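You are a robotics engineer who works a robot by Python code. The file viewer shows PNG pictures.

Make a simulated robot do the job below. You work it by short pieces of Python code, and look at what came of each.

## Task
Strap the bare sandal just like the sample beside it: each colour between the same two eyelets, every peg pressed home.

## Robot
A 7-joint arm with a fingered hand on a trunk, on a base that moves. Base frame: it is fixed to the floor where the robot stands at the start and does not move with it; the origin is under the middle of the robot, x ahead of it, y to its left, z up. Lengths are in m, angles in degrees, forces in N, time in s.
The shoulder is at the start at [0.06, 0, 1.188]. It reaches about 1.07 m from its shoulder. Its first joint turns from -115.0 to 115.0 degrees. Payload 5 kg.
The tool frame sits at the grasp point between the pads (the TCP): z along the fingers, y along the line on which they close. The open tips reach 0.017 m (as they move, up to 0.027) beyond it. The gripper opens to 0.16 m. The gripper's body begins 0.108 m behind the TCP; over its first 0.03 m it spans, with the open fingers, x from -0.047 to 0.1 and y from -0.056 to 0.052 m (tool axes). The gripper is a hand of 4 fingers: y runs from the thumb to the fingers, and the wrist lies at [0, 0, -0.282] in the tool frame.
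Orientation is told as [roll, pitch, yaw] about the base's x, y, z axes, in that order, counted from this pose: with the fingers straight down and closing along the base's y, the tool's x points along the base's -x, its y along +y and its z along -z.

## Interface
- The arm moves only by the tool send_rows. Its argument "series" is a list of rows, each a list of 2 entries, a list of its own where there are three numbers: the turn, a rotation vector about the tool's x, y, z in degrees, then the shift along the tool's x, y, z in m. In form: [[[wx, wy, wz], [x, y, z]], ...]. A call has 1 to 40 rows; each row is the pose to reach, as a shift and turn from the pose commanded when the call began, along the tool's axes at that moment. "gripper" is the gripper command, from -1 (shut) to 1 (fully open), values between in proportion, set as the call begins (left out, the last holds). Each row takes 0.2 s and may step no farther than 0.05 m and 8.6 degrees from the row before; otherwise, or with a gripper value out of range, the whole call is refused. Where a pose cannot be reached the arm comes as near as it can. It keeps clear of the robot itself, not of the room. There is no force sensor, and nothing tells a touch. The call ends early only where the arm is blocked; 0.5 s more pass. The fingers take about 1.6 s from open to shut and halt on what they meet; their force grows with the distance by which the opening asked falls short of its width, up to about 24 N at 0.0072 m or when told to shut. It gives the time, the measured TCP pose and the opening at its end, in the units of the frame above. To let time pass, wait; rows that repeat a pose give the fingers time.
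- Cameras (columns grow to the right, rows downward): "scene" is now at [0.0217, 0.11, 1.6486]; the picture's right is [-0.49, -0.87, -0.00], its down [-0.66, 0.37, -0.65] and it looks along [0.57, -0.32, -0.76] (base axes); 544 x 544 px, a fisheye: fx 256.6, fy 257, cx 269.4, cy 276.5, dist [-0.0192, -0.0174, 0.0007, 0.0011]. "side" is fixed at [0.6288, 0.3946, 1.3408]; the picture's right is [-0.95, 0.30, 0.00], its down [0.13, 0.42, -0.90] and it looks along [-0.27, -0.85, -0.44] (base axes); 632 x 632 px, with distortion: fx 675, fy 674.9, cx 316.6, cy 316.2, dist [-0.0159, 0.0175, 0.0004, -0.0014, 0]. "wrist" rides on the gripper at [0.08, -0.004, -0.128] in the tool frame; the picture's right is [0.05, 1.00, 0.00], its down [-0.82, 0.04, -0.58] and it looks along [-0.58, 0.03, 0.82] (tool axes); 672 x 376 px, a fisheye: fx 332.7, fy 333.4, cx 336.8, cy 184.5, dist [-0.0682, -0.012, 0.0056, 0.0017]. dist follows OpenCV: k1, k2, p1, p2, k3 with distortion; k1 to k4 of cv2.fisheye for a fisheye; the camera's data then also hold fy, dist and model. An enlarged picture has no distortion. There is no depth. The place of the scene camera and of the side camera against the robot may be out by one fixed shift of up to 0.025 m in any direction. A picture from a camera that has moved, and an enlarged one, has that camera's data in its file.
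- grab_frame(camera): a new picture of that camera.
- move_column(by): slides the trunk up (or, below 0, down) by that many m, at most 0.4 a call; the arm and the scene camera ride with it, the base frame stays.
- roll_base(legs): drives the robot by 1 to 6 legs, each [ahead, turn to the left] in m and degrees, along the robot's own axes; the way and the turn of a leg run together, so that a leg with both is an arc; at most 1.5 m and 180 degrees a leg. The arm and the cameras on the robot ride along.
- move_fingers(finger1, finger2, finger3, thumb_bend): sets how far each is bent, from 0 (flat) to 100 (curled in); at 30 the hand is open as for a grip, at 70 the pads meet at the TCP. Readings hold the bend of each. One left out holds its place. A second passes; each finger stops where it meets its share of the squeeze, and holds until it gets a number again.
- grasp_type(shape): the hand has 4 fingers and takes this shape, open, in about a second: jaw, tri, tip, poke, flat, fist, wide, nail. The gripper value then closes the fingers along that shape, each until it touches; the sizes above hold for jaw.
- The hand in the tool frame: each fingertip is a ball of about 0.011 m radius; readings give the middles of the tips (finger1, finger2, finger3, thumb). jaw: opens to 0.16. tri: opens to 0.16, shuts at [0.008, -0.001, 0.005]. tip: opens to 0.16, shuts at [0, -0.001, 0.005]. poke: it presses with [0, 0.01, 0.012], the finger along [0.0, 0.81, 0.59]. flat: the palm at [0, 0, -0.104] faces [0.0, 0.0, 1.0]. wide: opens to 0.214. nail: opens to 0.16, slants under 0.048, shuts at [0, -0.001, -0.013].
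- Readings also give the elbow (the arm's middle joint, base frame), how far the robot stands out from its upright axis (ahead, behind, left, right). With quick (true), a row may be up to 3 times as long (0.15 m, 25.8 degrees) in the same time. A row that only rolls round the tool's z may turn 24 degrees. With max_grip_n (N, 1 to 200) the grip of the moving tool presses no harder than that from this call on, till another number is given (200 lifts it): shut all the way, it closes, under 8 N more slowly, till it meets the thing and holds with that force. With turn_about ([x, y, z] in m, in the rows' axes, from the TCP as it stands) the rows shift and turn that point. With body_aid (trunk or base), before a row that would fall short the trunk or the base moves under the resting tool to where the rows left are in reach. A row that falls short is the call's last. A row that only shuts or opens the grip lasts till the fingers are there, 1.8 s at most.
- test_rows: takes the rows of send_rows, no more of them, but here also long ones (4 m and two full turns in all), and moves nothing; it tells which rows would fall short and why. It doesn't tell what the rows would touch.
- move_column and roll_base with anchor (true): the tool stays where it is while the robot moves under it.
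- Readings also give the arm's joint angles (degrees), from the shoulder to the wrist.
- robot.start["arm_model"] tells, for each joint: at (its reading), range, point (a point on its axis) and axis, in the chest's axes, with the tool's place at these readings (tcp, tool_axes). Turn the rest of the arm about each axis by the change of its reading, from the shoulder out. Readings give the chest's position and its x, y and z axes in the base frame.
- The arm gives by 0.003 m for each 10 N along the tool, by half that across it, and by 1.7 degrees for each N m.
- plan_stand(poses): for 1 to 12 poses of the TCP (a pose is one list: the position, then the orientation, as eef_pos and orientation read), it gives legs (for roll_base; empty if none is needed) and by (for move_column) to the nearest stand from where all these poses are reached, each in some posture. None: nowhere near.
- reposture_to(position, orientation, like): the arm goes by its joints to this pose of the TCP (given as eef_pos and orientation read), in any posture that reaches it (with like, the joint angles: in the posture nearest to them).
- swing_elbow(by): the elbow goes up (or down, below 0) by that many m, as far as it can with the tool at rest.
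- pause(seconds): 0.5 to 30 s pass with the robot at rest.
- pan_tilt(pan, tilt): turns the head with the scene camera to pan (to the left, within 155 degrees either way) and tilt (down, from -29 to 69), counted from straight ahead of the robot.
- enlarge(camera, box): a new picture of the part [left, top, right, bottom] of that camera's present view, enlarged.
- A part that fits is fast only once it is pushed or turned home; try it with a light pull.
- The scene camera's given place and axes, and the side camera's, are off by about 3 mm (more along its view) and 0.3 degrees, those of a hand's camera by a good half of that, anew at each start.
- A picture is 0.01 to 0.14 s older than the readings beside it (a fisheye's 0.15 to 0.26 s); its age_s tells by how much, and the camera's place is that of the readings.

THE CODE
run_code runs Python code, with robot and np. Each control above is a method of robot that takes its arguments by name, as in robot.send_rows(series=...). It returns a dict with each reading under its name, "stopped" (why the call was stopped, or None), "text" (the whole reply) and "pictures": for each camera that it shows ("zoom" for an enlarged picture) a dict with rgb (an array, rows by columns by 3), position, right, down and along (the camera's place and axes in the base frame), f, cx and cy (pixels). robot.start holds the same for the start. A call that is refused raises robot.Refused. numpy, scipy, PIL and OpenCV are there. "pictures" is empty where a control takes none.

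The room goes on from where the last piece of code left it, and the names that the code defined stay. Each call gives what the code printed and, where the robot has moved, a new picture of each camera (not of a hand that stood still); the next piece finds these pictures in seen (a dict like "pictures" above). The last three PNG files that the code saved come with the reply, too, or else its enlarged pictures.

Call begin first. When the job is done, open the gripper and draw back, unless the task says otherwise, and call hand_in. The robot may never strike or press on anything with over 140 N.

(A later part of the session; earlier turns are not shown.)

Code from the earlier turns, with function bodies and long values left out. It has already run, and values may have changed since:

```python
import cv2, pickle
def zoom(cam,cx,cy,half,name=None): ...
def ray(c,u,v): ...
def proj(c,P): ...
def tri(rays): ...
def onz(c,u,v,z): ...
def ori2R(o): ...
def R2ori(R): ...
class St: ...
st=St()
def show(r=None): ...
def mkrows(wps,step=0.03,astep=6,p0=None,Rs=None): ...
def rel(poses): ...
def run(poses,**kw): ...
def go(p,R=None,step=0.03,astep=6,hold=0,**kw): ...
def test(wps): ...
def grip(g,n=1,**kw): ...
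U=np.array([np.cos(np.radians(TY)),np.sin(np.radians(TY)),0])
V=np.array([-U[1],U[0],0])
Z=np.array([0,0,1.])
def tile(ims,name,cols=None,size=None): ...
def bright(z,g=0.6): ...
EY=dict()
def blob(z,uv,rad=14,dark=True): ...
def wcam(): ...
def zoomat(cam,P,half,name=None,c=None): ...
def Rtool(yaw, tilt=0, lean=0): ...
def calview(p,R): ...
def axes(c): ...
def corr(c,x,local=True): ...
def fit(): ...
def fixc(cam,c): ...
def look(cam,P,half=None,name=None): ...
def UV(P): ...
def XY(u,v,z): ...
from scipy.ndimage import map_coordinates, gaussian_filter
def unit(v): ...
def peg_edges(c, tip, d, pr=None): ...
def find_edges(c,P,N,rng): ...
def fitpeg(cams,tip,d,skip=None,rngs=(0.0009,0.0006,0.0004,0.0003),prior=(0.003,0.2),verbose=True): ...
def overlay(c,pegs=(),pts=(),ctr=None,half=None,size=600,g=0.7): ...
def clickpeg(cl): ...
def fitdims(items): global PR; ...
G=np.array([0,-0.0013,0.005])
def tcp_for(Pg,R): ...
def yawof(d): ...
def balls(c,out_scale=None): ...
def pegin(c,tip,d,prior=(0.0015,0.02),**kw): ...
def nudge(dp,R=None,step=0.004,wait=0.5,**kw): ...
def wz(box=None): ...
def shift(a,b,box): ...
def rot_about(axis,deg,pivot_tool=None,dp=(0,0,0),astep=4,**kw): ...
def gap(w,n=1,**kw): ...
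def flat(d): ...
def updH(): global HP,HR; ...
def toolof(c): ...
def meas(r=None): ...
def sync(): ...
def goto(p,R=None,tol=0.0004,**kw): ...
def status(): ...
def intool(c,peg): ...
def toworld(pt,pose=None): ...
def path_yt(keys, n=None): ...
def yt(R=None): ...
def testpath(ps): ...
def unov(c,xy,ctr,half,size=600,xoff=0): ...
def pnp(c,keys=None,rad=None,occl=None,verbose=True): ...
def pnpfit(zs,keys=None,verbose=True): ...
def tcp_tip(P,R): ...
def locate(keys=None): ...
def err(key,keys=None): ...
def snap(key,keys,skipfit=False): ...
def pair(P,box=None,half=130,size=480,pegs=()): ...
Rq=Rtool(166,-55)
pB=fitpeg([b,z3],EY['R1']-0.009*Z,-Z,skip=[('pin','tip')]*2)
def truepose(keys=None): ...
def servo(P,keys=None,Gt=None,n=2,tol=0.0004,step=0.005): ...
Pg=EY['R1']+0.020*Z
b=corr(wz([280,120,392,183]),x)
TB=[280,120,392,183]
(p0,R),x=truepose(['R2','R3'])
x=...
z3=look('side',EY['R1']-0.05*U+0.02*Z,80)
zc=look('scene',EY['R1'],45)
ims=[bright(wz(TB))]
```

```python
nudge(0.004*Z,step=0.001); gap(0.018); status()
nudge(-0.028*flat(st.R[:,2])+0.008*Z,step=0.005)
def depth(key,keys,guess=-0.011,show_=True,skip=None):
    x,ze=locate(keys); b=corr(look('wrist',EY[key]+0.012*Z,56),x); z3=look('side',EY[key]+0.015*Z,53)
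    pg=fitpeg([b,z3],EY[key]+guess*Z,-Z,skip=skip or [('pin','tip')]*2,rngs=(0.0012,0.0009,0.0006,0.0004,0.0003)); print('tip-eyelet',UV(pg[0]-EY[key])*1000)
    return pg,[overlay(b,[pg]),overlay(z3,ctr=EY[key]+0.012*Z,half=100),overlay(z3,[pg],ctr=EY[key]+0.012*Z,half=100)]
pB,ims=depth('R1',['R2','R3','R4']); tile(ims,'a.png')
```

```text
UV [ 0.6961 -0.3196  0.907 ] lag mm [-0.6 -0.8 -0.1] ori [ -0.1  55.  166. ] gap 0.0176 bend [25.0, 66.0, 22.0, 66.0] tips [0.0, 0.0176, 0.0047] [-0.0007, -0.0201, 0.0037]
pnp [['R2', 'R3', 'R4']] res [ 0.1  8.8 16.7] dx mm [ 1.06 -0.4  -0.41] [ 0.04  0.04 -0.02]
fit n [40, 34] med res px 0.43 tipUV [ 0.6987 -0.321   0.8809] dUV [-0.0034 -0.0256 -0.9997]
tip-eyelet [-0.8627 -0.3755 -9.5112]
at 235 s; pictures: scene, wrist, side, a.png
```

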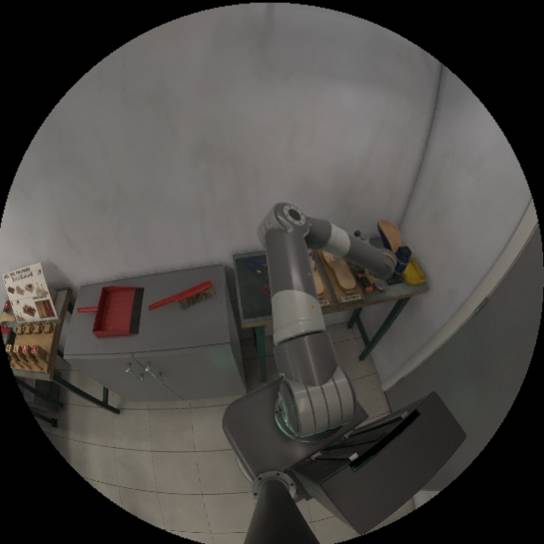

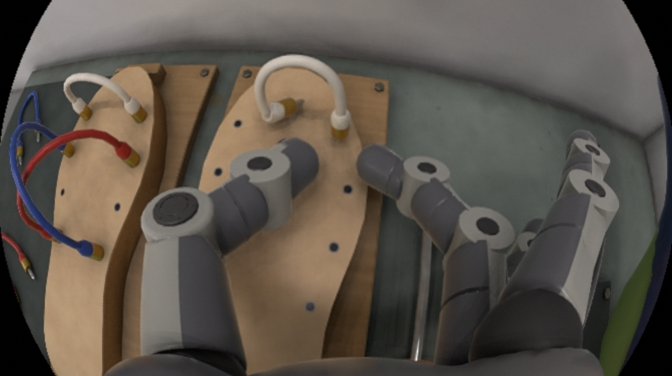

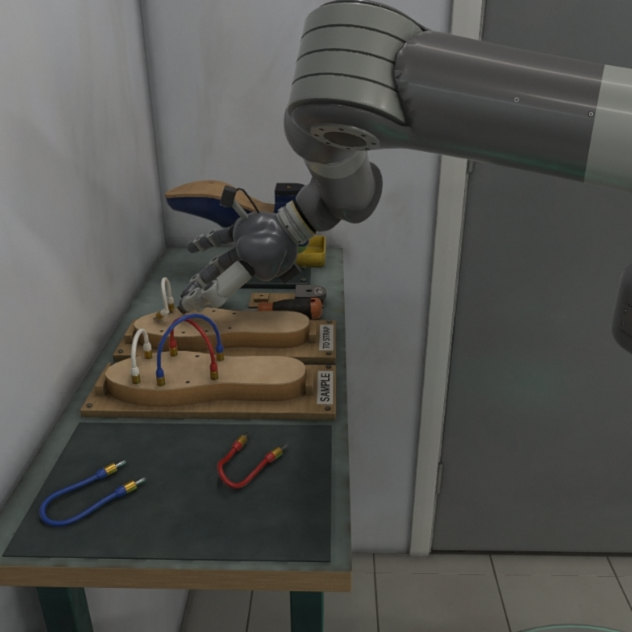

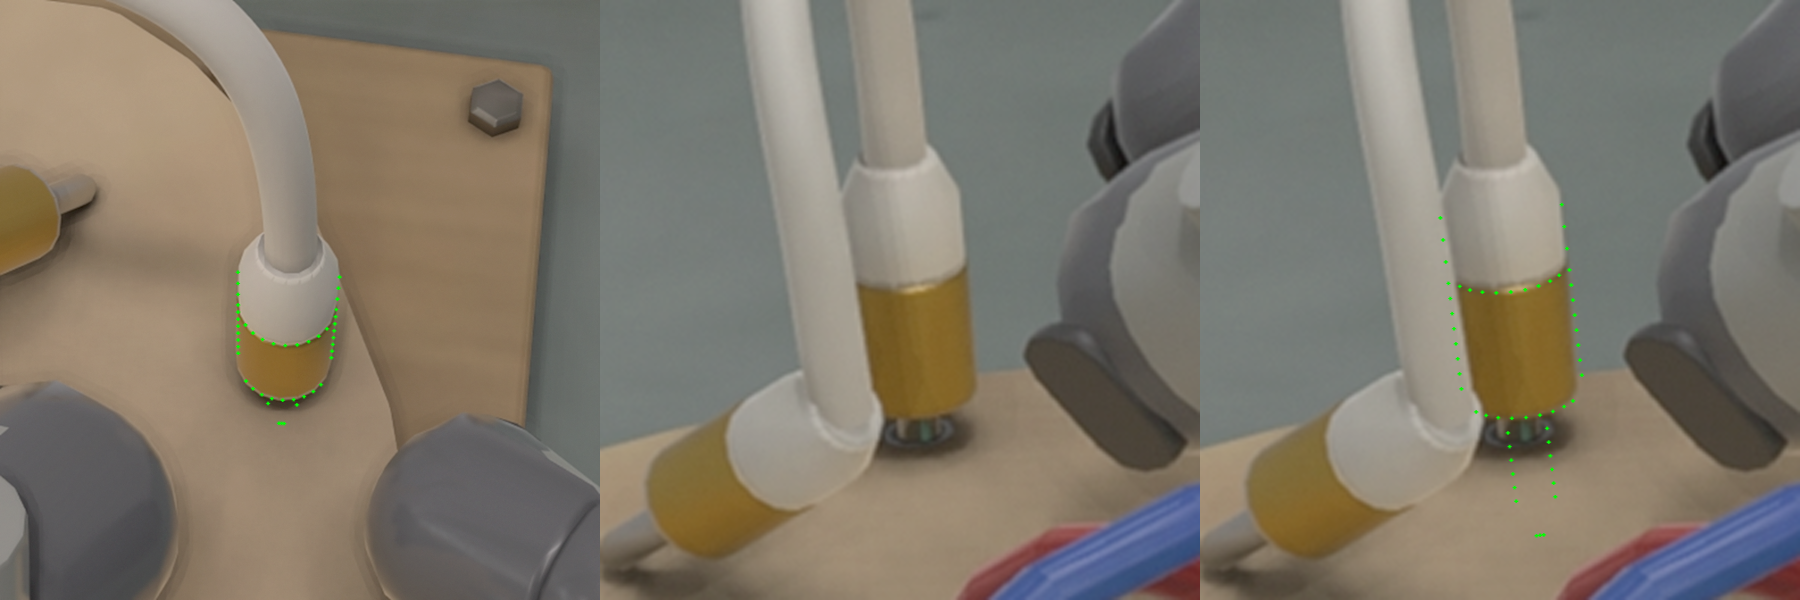

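```python
def blob(z,uv,rad=14):
    a=z['rgb'].astype(float); u,v=uv
    for it in range(3):
        x0,y0=int(round(u))-rad,int(round(v))-rad
        if x0<0 or y0<0 or x0+2*rad+1>a.shape[1] or y0+2*rad+1>a.shape[0]: return None
        q=gaussian_filter(a[y0:y0+2*rad+1,x0:x0+2*rad+1],(0.7,0.7,0)); p=q[...,0]-q[...,2]
        bg=np.percentile(p,70)
        if bg<15: return None
        m=(p<0.45*bg).astype(np.uint8)
        n,lab,stt,cen=cv2.connectedComponentsWithStats(m)
        cand=[i for i in range(1,n) if stt[i,4]>=6 and stt[i,0]>0 and stt[i,1]>0 and stt[i,0]+stt[i,2]<2*rad+1 and stt[i,1]+stt[i,3]<2*rad+1]
        if not cand: return None
        i=min(cand,key=lambda i:np.hypot(cen[i][0]-rad,cen[i][1]-rad))
        cs,_=cv2.findContours((lab==i).astype(np.uint8),cv2.RETR_EXTERNAL,cv2.CHAIN_APPROX_NONE)
        mm=np.zeros_like(m); cv2.drawContours(mm,cs,-1,1,-1)
        w=np.maximum(np.clip((0.7*bg-p)/(0.5*bg),0,1)*cv2.dilate(mm,np.ones((3,3),np.uint8)),cv2.erode(mm,np.ones((3,3),np.uint8)))
        yy,xx=np.mgrid[:2*rad+1,:2*rad+1]
        u,v=x0+(w*xx).sum()/w.sum(),y0+(w*yy).sum()/w.sum()
    return np.array([u,v])
x,ze=locate(['L1','L2','R2','R3','R4'])
b=corr(look('wrist',EY['R1']+0.02*V+0.02*Z,60),x); z3=look('side',EY['R1']+0.02*V+0.015*Z,53)
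zsS=look('side',XY(0.68,-0.15,0.905),53)
tile([bright(b,.8),bright(z3,.8)],'a.png',size=672); tile([bright(zsS,.8)],'b.png')
print(b['rgb'].shape)
```

```text
pnp [['L1', 'L2', 'R2', 'R3', 'R4']] res [0.1 0.1 0.1 0.4 0.1] dx mm [ 1.28 -0.29 -2.06] [ 0.08 -0.02 -0.07]
(672, 672, 3)
at 235 s; pictures: a.png, b.png
```

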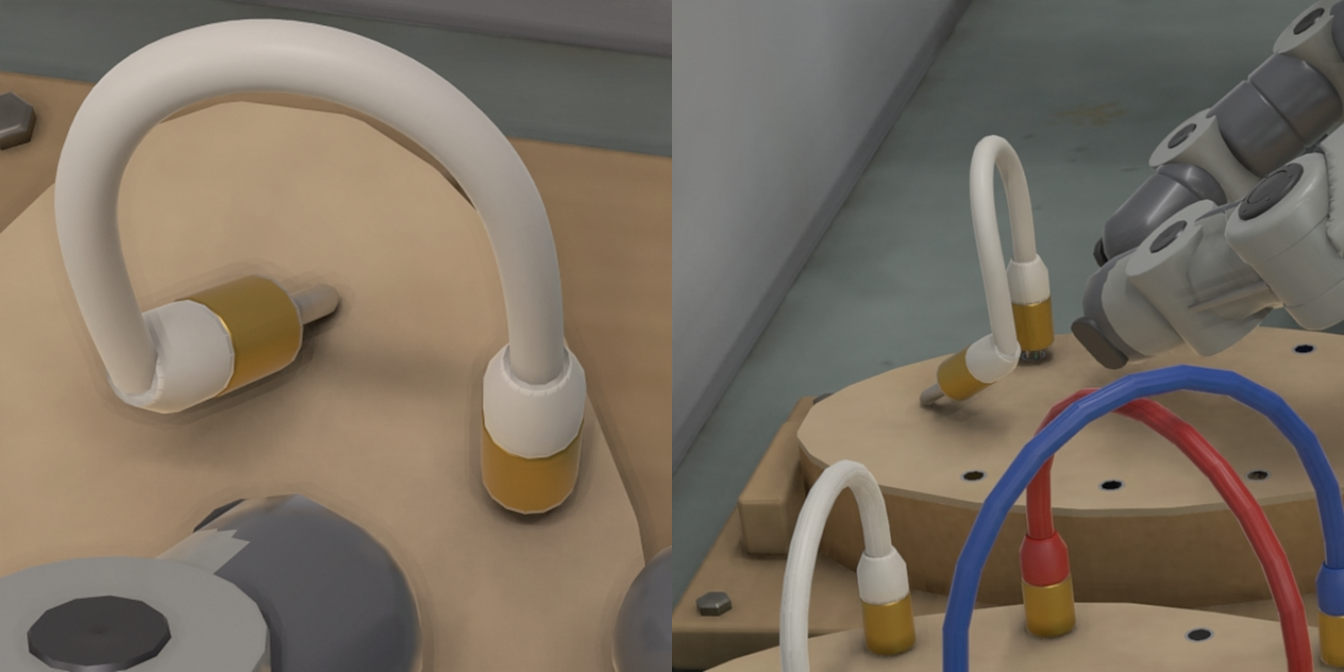

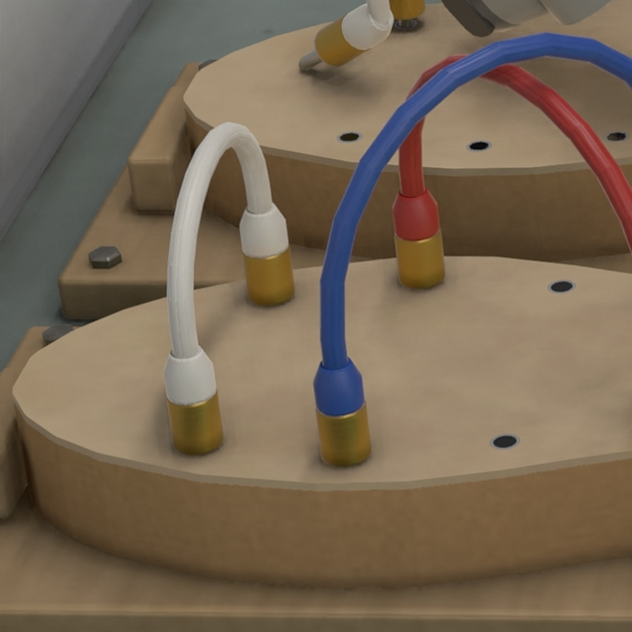

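```python
t,d=clickpeg([(b,(336,297),(133,378)),(z3,((924-672)*632/672,403*632/672),((1012-672)*632/672,350*632/672))]); pA=fitpeg([b,z3],t,d); print('back',UV(pA[0]-0.035*pA[1]))
gap(0.015)
G=np.array([0,-0.0001,0.0045])
Pg=EY['R1']+0.0185*Z
x=servo(Pg-0.022*flat(Rq[:,2]),['R2','R3','R4'],n=1)
x=servo(Pg,['R2','R3','R4'],n=2); status(); i0=bright(wz(TB))
grip(-1,1,max_grip_n=200); st.last=robot.pause(seconds=0.5); status(); i1=bright(wz(TB))
def track(ref,cur,box,m=40):
    x0,y0,x1,y1=box
    A=cv2.cvtColor(ref['rgb'],cv2.COLOR_RGB2GRAY).astype(np.float32);B=cv2.cvtColor(cur['rgb'],cv2.COLOR_RGB2GRAY).astype(np.float32)
    X0=max(0,x0-m);Y0=max(0,y0-m)
    rr=cv2.matchTemplate(B[Y0:y1+m,X0:x1+m],A[y0:y1,x0:x1],cv2.TM_CCOEFF_NORMED); _,mx,_,l=cv2.minMaxLoc(rr)
    def sub(a,b,c): 
        dd=a-2*b+c; return 0 if dd==0 else 0.5*(a-c)/dd
    x,y=l; sx=sub(*rr[y,x-1:x+2]) if 0<x<rr.shape[1]-1 else 0; sy=sub(*rr[y-1:y+2,x]) if 0<y<rr.shape[0]-1 else 0
    return np.array([x+sx+X0-x0,y+sy+Y0-y0]),mx
sref=look('side',Pg,53); pref=st.p.copy()
def handmove():
    c=look('side',Pg,53); p,R=meas(); uv=proj(sref,Ptrk).astype(int); dd,mx=track(sref,c,(uv[0]-30,uv[1]-30,uv[0]+30,uv[1]+30))
    sc=sref['f']/((Ptrk-sref['position'])@sref['along'])
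    m=np.array([-dd[0]/sc,-dd[1]/sc/abs(sref['down'][2])])*1000
    print('cmd mm',np.round(UV(st.p-pref)*1000,1),'seen (u,z) mm',np.round(m,2),round(mx,2),'ori',st.last['orientation'],'gap',st.last['finger_gap']); return m
p,R=meas(); Ptrk=p+R@np.array([0.012,-0.03,-0.02])
tile([i0,i1,overlay(sref,pts=[Ptrk])],'a.png',size=600)
```

```text
click len 0.0362 [0.0003 0.0003 0.0003 0.0003]
fit n [48, 49] med res px 0.23 tipUV [ 0.7195 -0.2959  0.8912] dUV [ 0.7072 -0.4106 -0.5756]
back [ 0.6948 -0.2816  0.9113]
pnp [['R2', 'R3', 'R4']] res [0.2 0.3 0.1] dx mm [ 1.08 -0.44 -1.86] [ 0.04  0.02 -0.1 ]
servo err [ 5.75 -0.62 -3.83]
pnp [['R2', 'R3', 'R4']] res [0.3 0.4 0.1] dx mm [-0.71 -0.64 -0.26] [ 0.03 -0.1  -0.08]
servo err [0.42 0.18 0.02]
pnp [['R2', 'R3', 'R4']] res [0.3 0.4 0.1] dx mm [-0.7  -0.64 -0.25] [ 0.03 -0.1  -0.08]
servo err [22.33  2.09  0.04]
pnp [['R2', 'R3', 'R4']] res [ 0.2  9.  63.5] dx mm [-0.13  0.26 -0.38] [-0.01 -0.03 -0.07]
servo err [-0.13 -0.48  1.24]
pnp [['R2', 'R3', 'R4']] res [ 0.2  0.8 34.9] dx mm [ 0.68  0.14 -1.05] [-0.01  0.02 -0.27]
servo err [ 0.11 -0.62 -1.75]
UV [ 0.6961 -0.3198  0.9123] lag mm [-0.5 -2.  -0. ] ori [ -0.2  55.1 166. ] gap 0.0145 bend [3.0, 67.0, 2.0, 67.0] tips [-0.0001, 0.018, 0.0068] [-0.0003, -0.0194, 0.0042]
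UV [ 0.6966 -0.3197  0.9119] lag mm [-1.  -2.1  0.4] ori [ -0.1  55.1 166. ] gap 0.0074 bend [23.0, 69.0, 24.0, 69.0] tips [-0.0008, 0.0132, 0.0041] [-0.0002, -0.0125, 0.0019]
at 242 s; pictures: scene, wrist, side, a.png
```

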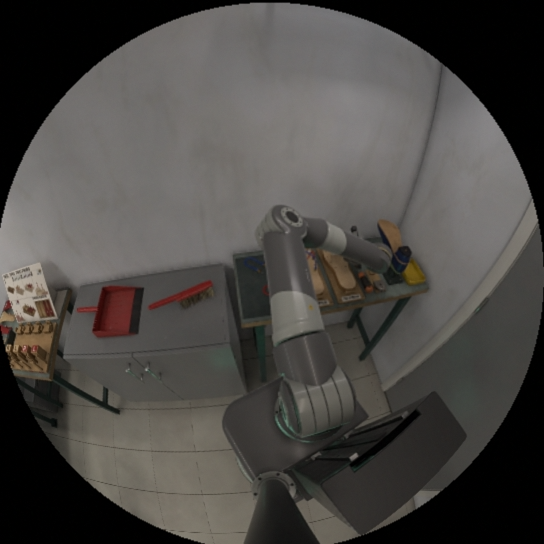

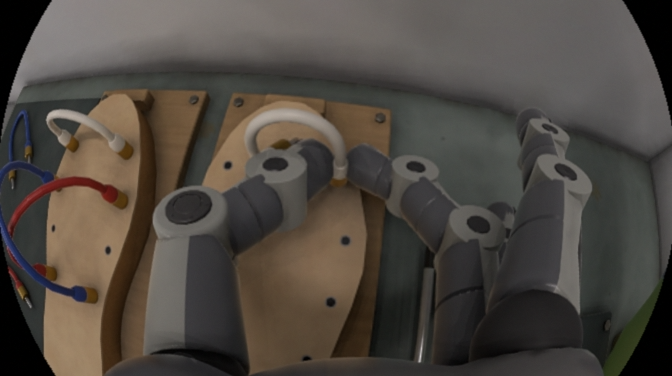

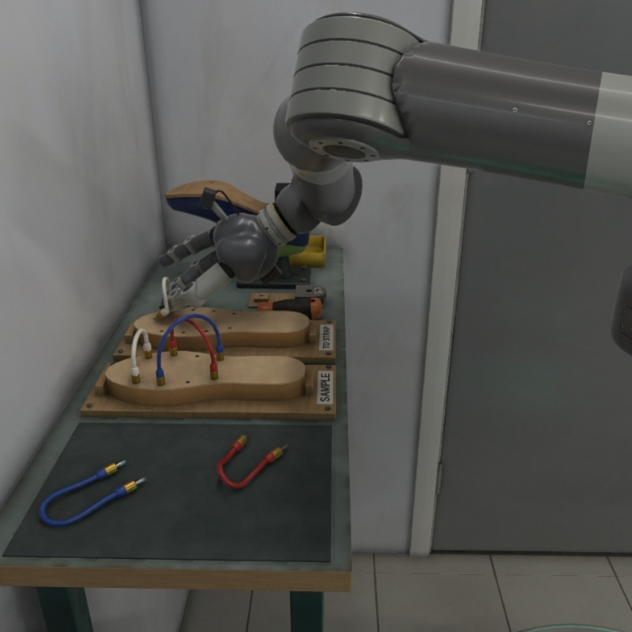

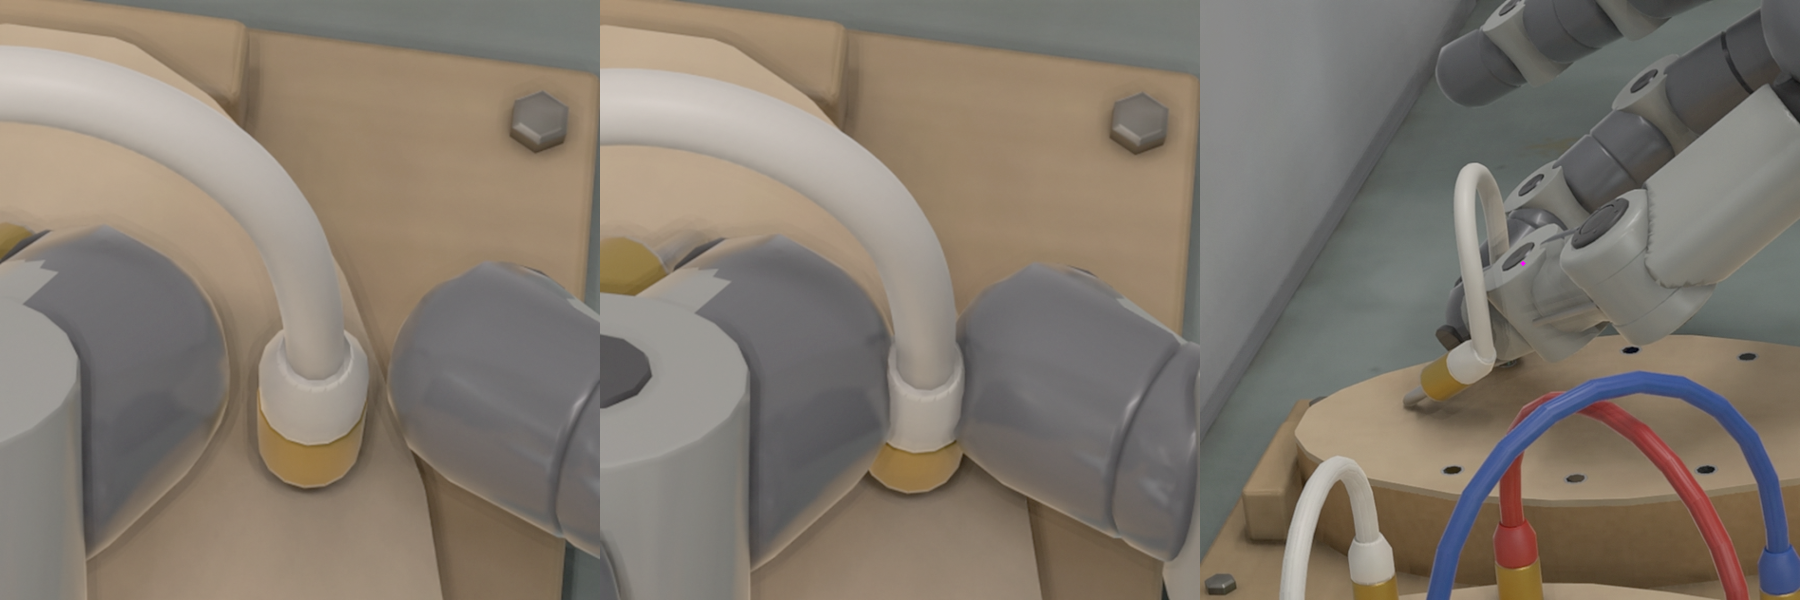

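```python
F=flat(st.R[:,2]); ims=[]
nudge(0.0007*F+0.0005*V); handmove()
for i in range(4):
    nudge(-0.002*Z+0.0006*F,step=0.001); handmove(); ims.append(bright(wz(TB)))
tile(ims,'a.png',size=480)
```

```text
cmd mm [0.7 0.6 0. ] seen (u,z) mm [0.01 0.02] 1.0 ori [-0.1, 55.0, 166.1] gap 0.0074
cmd mm [ 1.3  0.6 -2. ] seen (u,z) mm [ 0.2 -0.3] 0.99 ori [-0.1, 55.2, 166.1] gap 0.0074
cmd mm [ 1.9  0.7 -4. ] seen (u,z) mm [ 0.17 -0.38] 0.98 ori [-0.1, 55.2, 166.1] gap 0.0075
cmd mm [ 2.5  0.7 -6. ] seen (u,z) mm [ 0.54 -0.69] 0.98 ori [-0.1, 55.4, 166.2] gap 0.0075
cmd mm [ 3.1  0.8 -8. ] seen (u,z) mm [ 0.62 -1.15] 0.97 ori [0.1, 55.5, 166.2] gap 0.0076
at 248 s; pictures: scene, wrist, side, a.png
```

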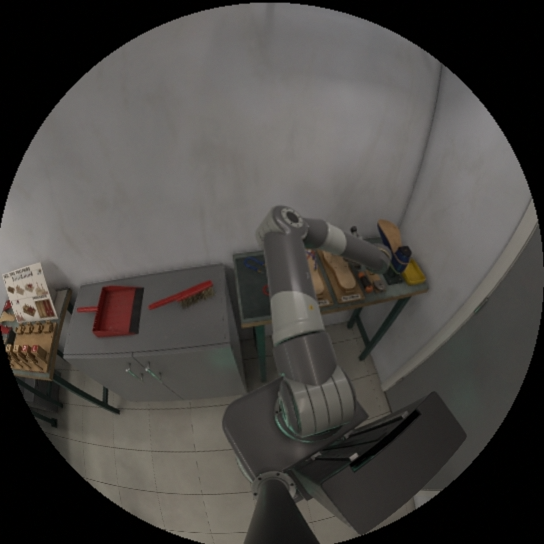

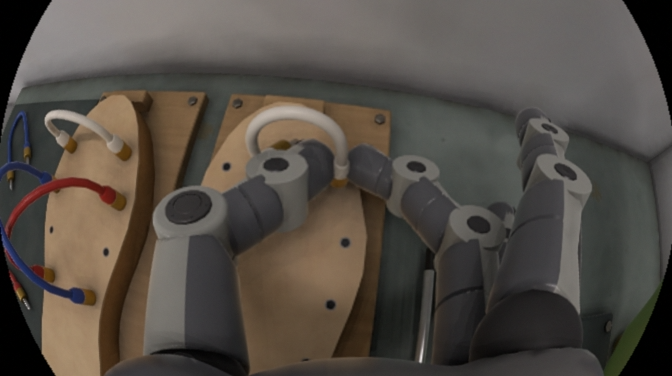

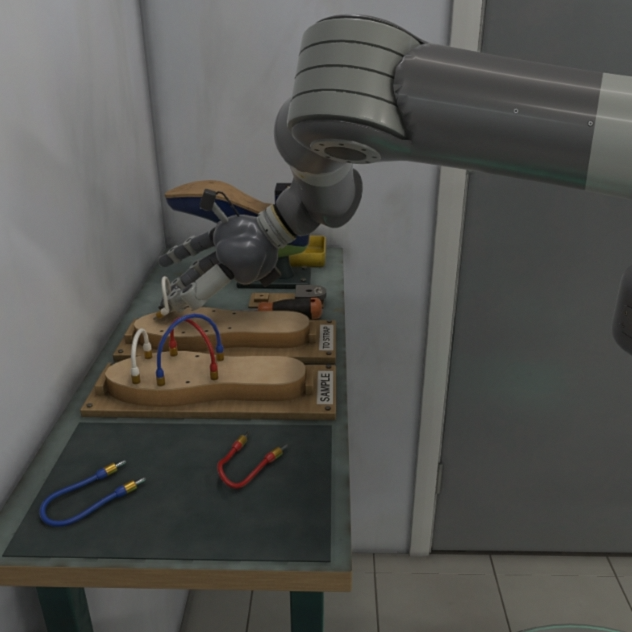

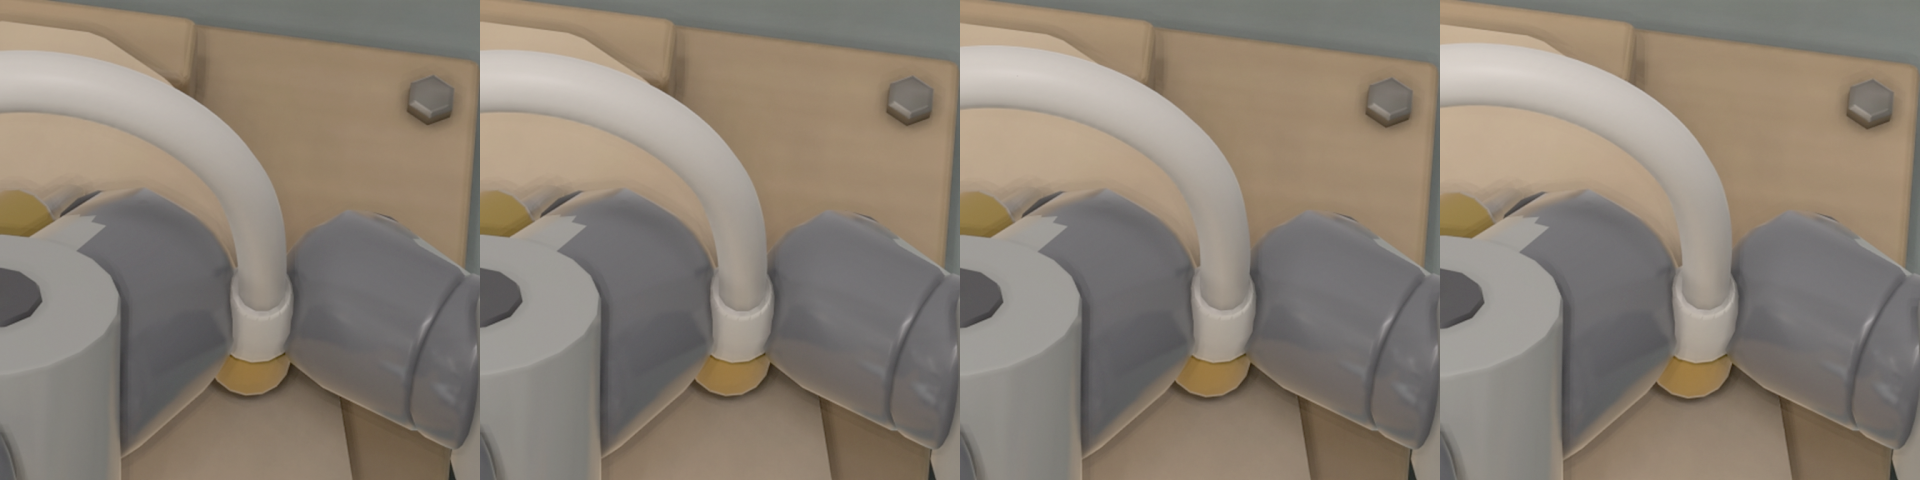

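```python
ims=[]
for dd in (0.0012*V,0.0012*V,-0.002*F,-0.002*F,0.002*F):
    nudge(dd,step=0.001); handmove(); ims.append(bright(wz(TB))[150:600,150:550])
tile(ims,'a.png',size=420)
```

```text
cmd mm [ 3.1  2.  -8. ] seen (u,z) mm [ 0.88 -1.38] 0.97 ori [0.3, 55.5, 166.3] gap 0.0076
cmd mm [ 3.1  3.2 -8. ] seen (u,z) mm [ 0.9  -1.43] 0.97 ori [0.3, 55.4, 166.4] gap 0.0076
cmd mm [ 1.1  3.  -8. ] seen (u,z) mm [ 0.27 -1.59] 0.97 ori [0.3, 55.4, 166.2] gap 0.0076
cmd mm [-0.9  2.8 -8. ] seen (u,z) mm [-0.37 -1.53] 0.96 ori [0.3, 55.6, 166.4] gap 0.0076
cmd mm [ 1.1  3.  -8. ] seen (u,z) mm [-0.11 -1.7 ] 0.96 ori [0.2, 55.5, 166.4] gap 0.0076
at 253 s; pictures: scene, wrist, side, a.png
```

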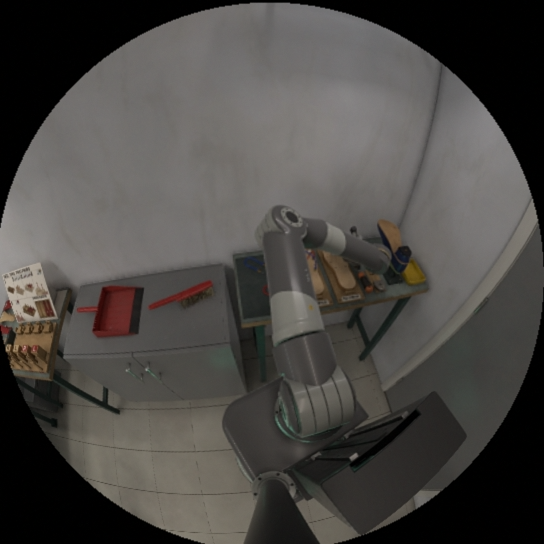

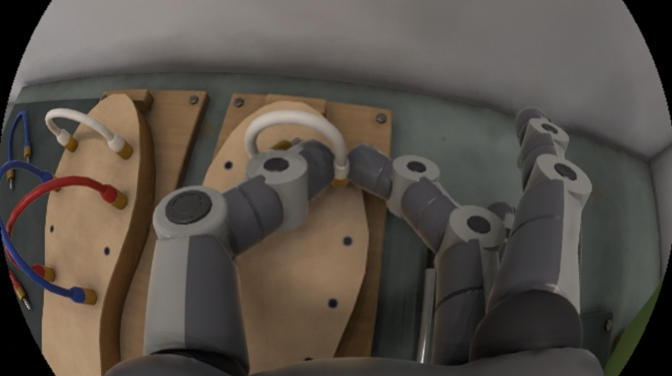

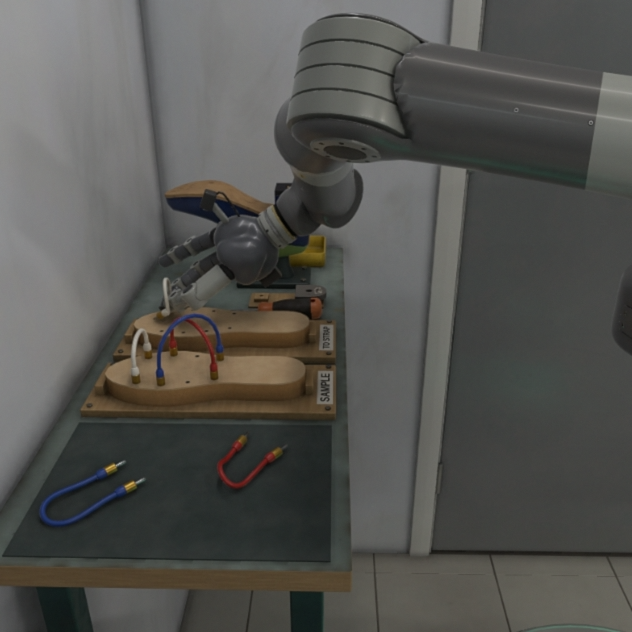

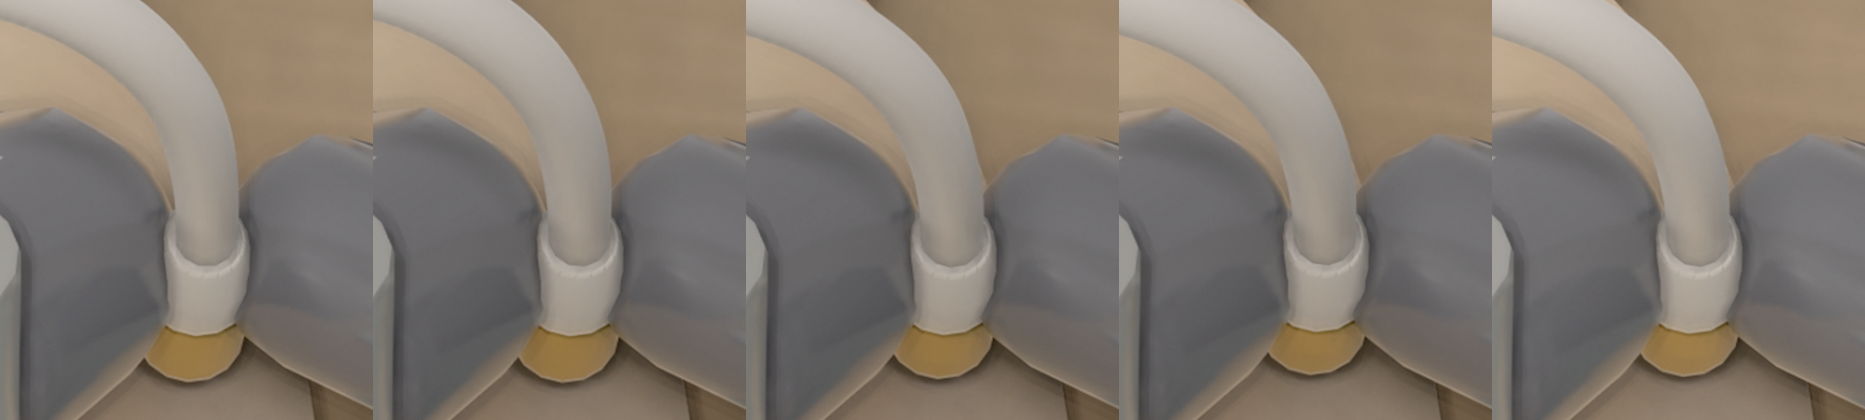

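```python
ims=[]
for i in range(3):
    nudge(-0.0015*Z+0.0004*F,step=0.001); m=handmove(); ims.append(bright(wz(TB))[150:600,150:550])
    if m[1]<-3.2: break
tile(ims,'a.png',size=420); status()
```

```text
cmd mm [ 1.5  3.  -9.5] seen (u,z) mm [ 0.16 -1.92] 0.97 ori [0.2, 55.6, 166.3] gap 0.0076
cmd mm [  1.9   3.1 -11. ] seen (u,z) mm [ 0.19 -5.41] 0.96 ori [0.2, 55.5, 166.2] gap 0.0076
UV [ 0.6967 -0.3202  0.9068] lag mm [ 0.8  1.4 -5.5] ori [  0.3  55.4 166.4] gap 0.0076 bend [23.0, 69.0, 27.0, 69.0] tips [-0.0008, 0.0132, 0.0041] [-0.0002, -0.0125, 0.0019]
at 256 s; pictures: scene, wrist, side, a.png
```

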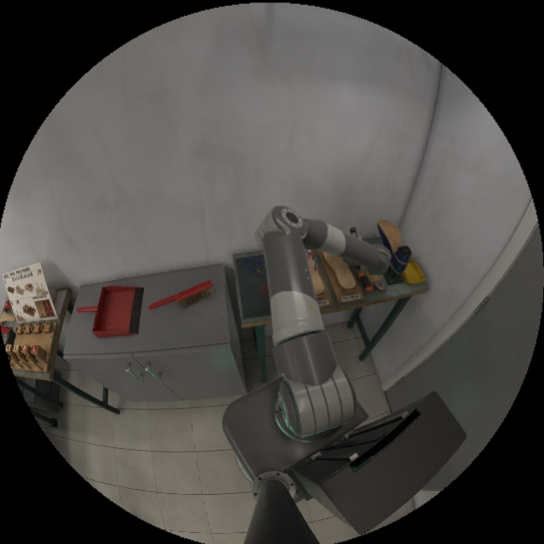

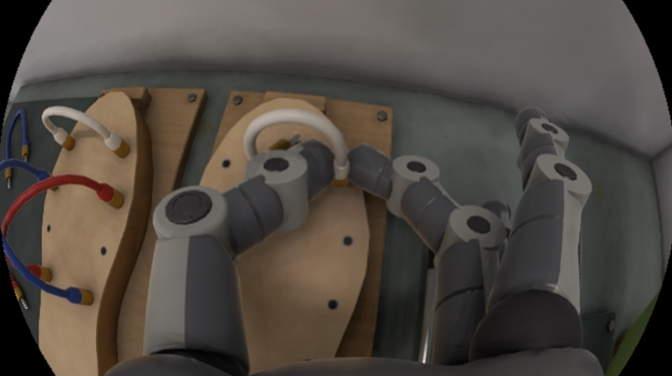

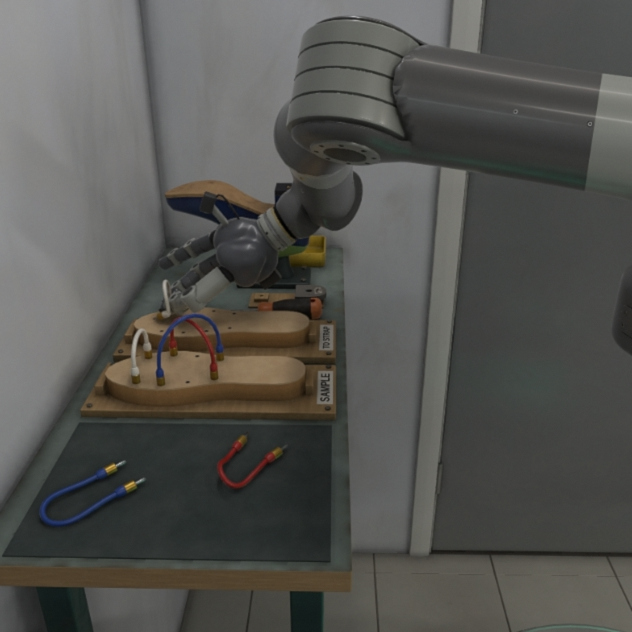

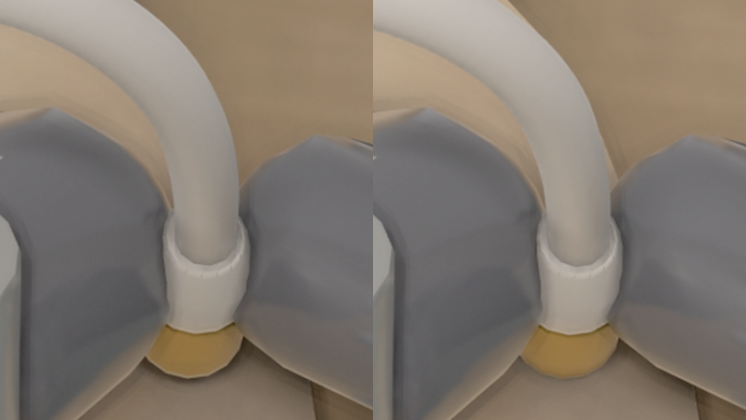

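```python
nudge(0.0055*Z-0.0015*F-0.0015*V,step=0.002); handmove(); gap(0.015)
nudge(-0.028*F+0.008*Z,step=0.005); nudge(0.02*Z); gap(0.04)
pB,ims=depth('R1',['R2','R3','R4','L1','L2'],guess=-0.013); tile(ims,'a.png')
x,ze=locate(['L1','L2','R2','R3','R4'])
b=corr(look('wrist',EY['R1']+0.03*V+0.02*Z,60),x); z3=look('side',EY['R1']+0.02*V+0.015*Z,53)
tile([bright(b,.8),cv2.copyMakeBorder(bright(z3,.8),0,40,0,0,0)],'b.png',size=672)
```

```text
cmd mm [ 0.4  1.4 -5.5] seen (u,z) mm [-0.7  -4.51] 0.97 ori [0.0, 55.1, 166.2] gap 0.0076
pnp [['R2', 'R3', 'R4', 'L1']] res [0.1 0.3 0.1 0.1] dx mm [-0.71 -1.44 -0.7 ] [ 0.04 -0.11 -0.05]
fit n [39, 25] med res px 0.3 tipUV [ 0.6986 -0.3208  0.8769] dUV [-0.02   -0.0072 -0.9998]
tip-eyelet [ -0.9314  -0.0904 -13.5412]
pnp [['L1', 'R2', 'R3', 'R4']] res [0.1 0.1 0.4 0.2] dx mm [-0.66 -1.45 -0.69] [ 0.03 -0.12 -0.04]
at 264 s; pictures: scene, wrist, side, a.png, b.png
```

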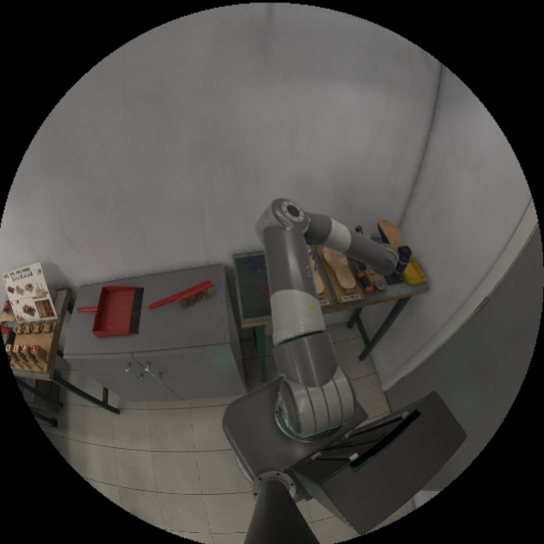

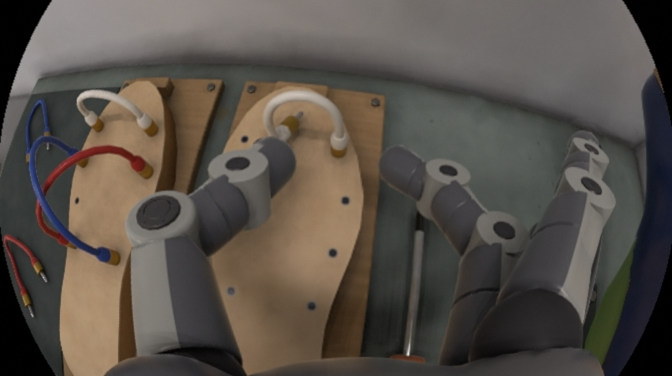

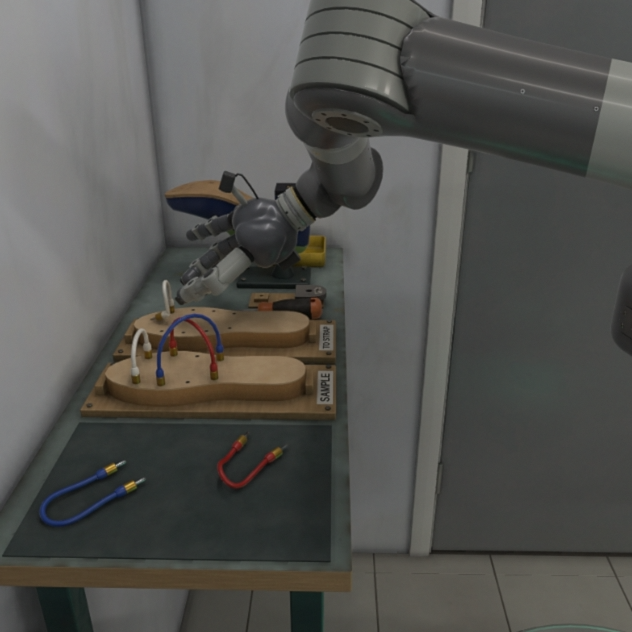

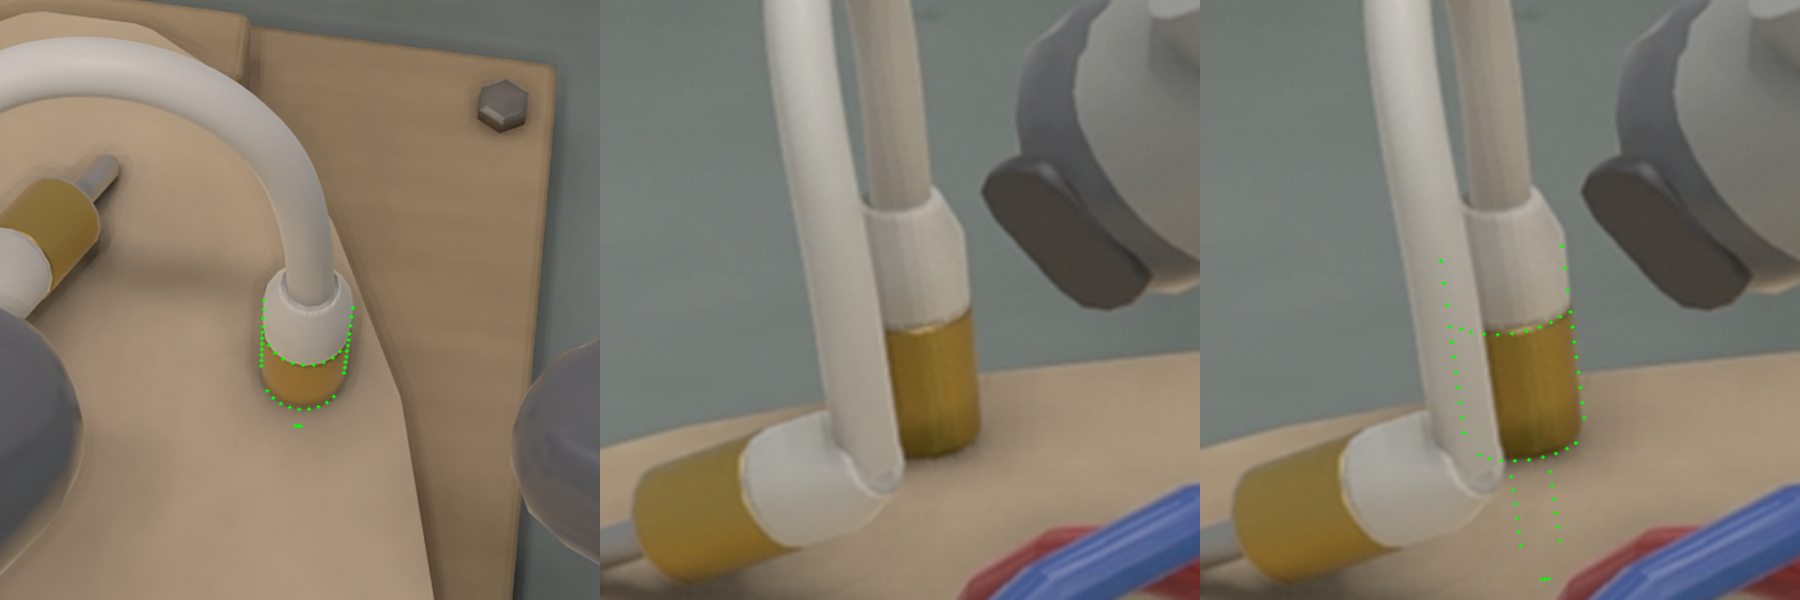

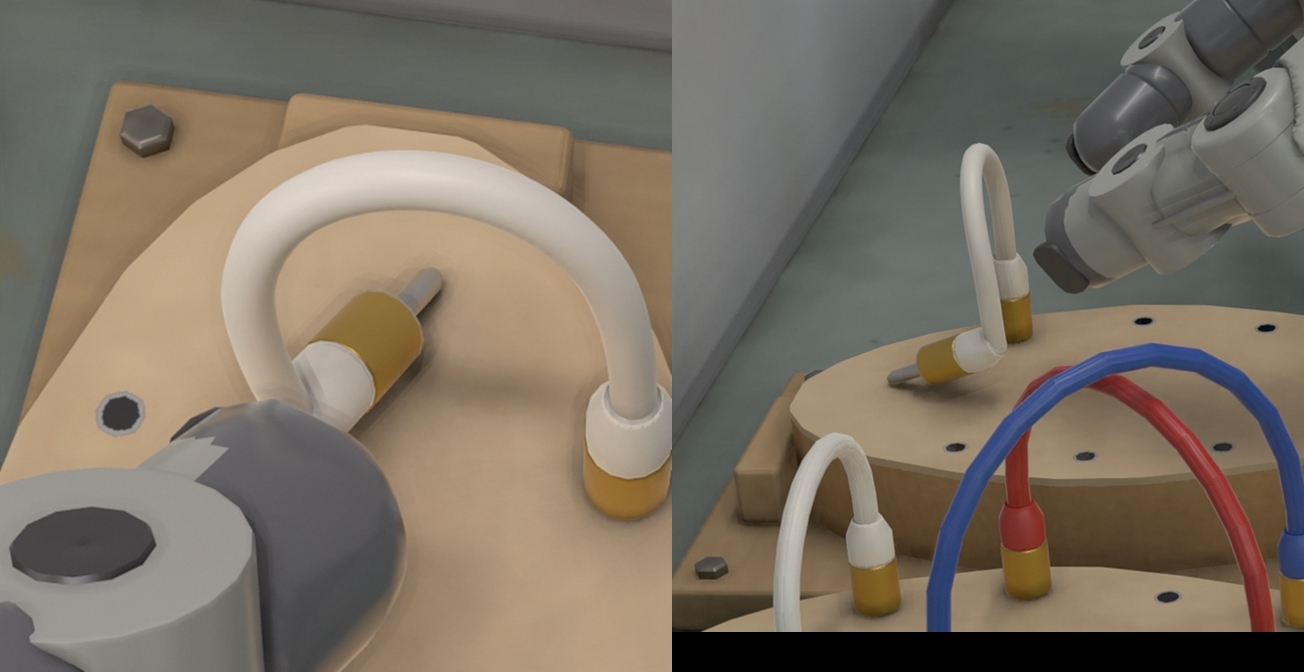

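```python
nudge(0.036*V+0.005*Z,step=0.01)
x,ze=locate(['L2','L3','L4','R2','R3','R4'])
Pc=XY(0.70,-0.285,0.92)
b=corr(look('wrist',Pc,56),x); z3=look('side',Pc,53)
def grid(c,ctr=None,half=None,size=672,stepg=50,pegs=(),pts=()):
    H,W_=c['rgb'].shape[:2]
    out=overlay(c,pegs,pts,ctr=ctr,half=half,size=size,g=0.8).copy()
    if ctr is None: x0=y0=0; s=size/H
    else:
        uv=proj(c,ctr) if len(ctr)==3 else np.array(ctr); x0=int(np.clip(uv[0]-half,0,W_-2*half)); y0=int(np.clip(uv[1]-half,0,H-2*half)); s=size/(2*half)
    for k in range(0,700,stepg):
        X=int((k-x0+.5)*s);Y=int((k-y0+.5)*s)
        if 0<X<size: cv2.line(out,(X,0),(X,8),(255,255,0),1); cv2.putText(out,str(k),(X-12,20),0,0.4,(255,255,0),1,cv2.LINE_AA)
        if 0<Y<size: cv2.line(out,(0,Y),(8,Y),(255,255,0),1); cv2.putText(out,str(k),(10,Y+4),0,0.4,(255,255,0),1,cv2.LINE_AA)
    return out
def two(b,z3,name='a.png',pegs=(),pts=()):
    tile([overlay(b,pegs,pts,size=672,g=0.8),cv2.copyMakeBorder(overlay(z3,pegs,pts,size=632,g=0.8),0,40,0,0,0)],name,size=672)
two(b,z3)
```

```text
pnp [['L2', 'L3', 'L4', 'R2', 'R3', 'R4']] res [0.1 0.2 0.3 0.4 0.3 0.1] dx mm [ 0.68 -1.25 -1.46] [ 0.01 -0.02 -0.11]
at 266 s; pictures: scene, wrist, side, a.png
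```

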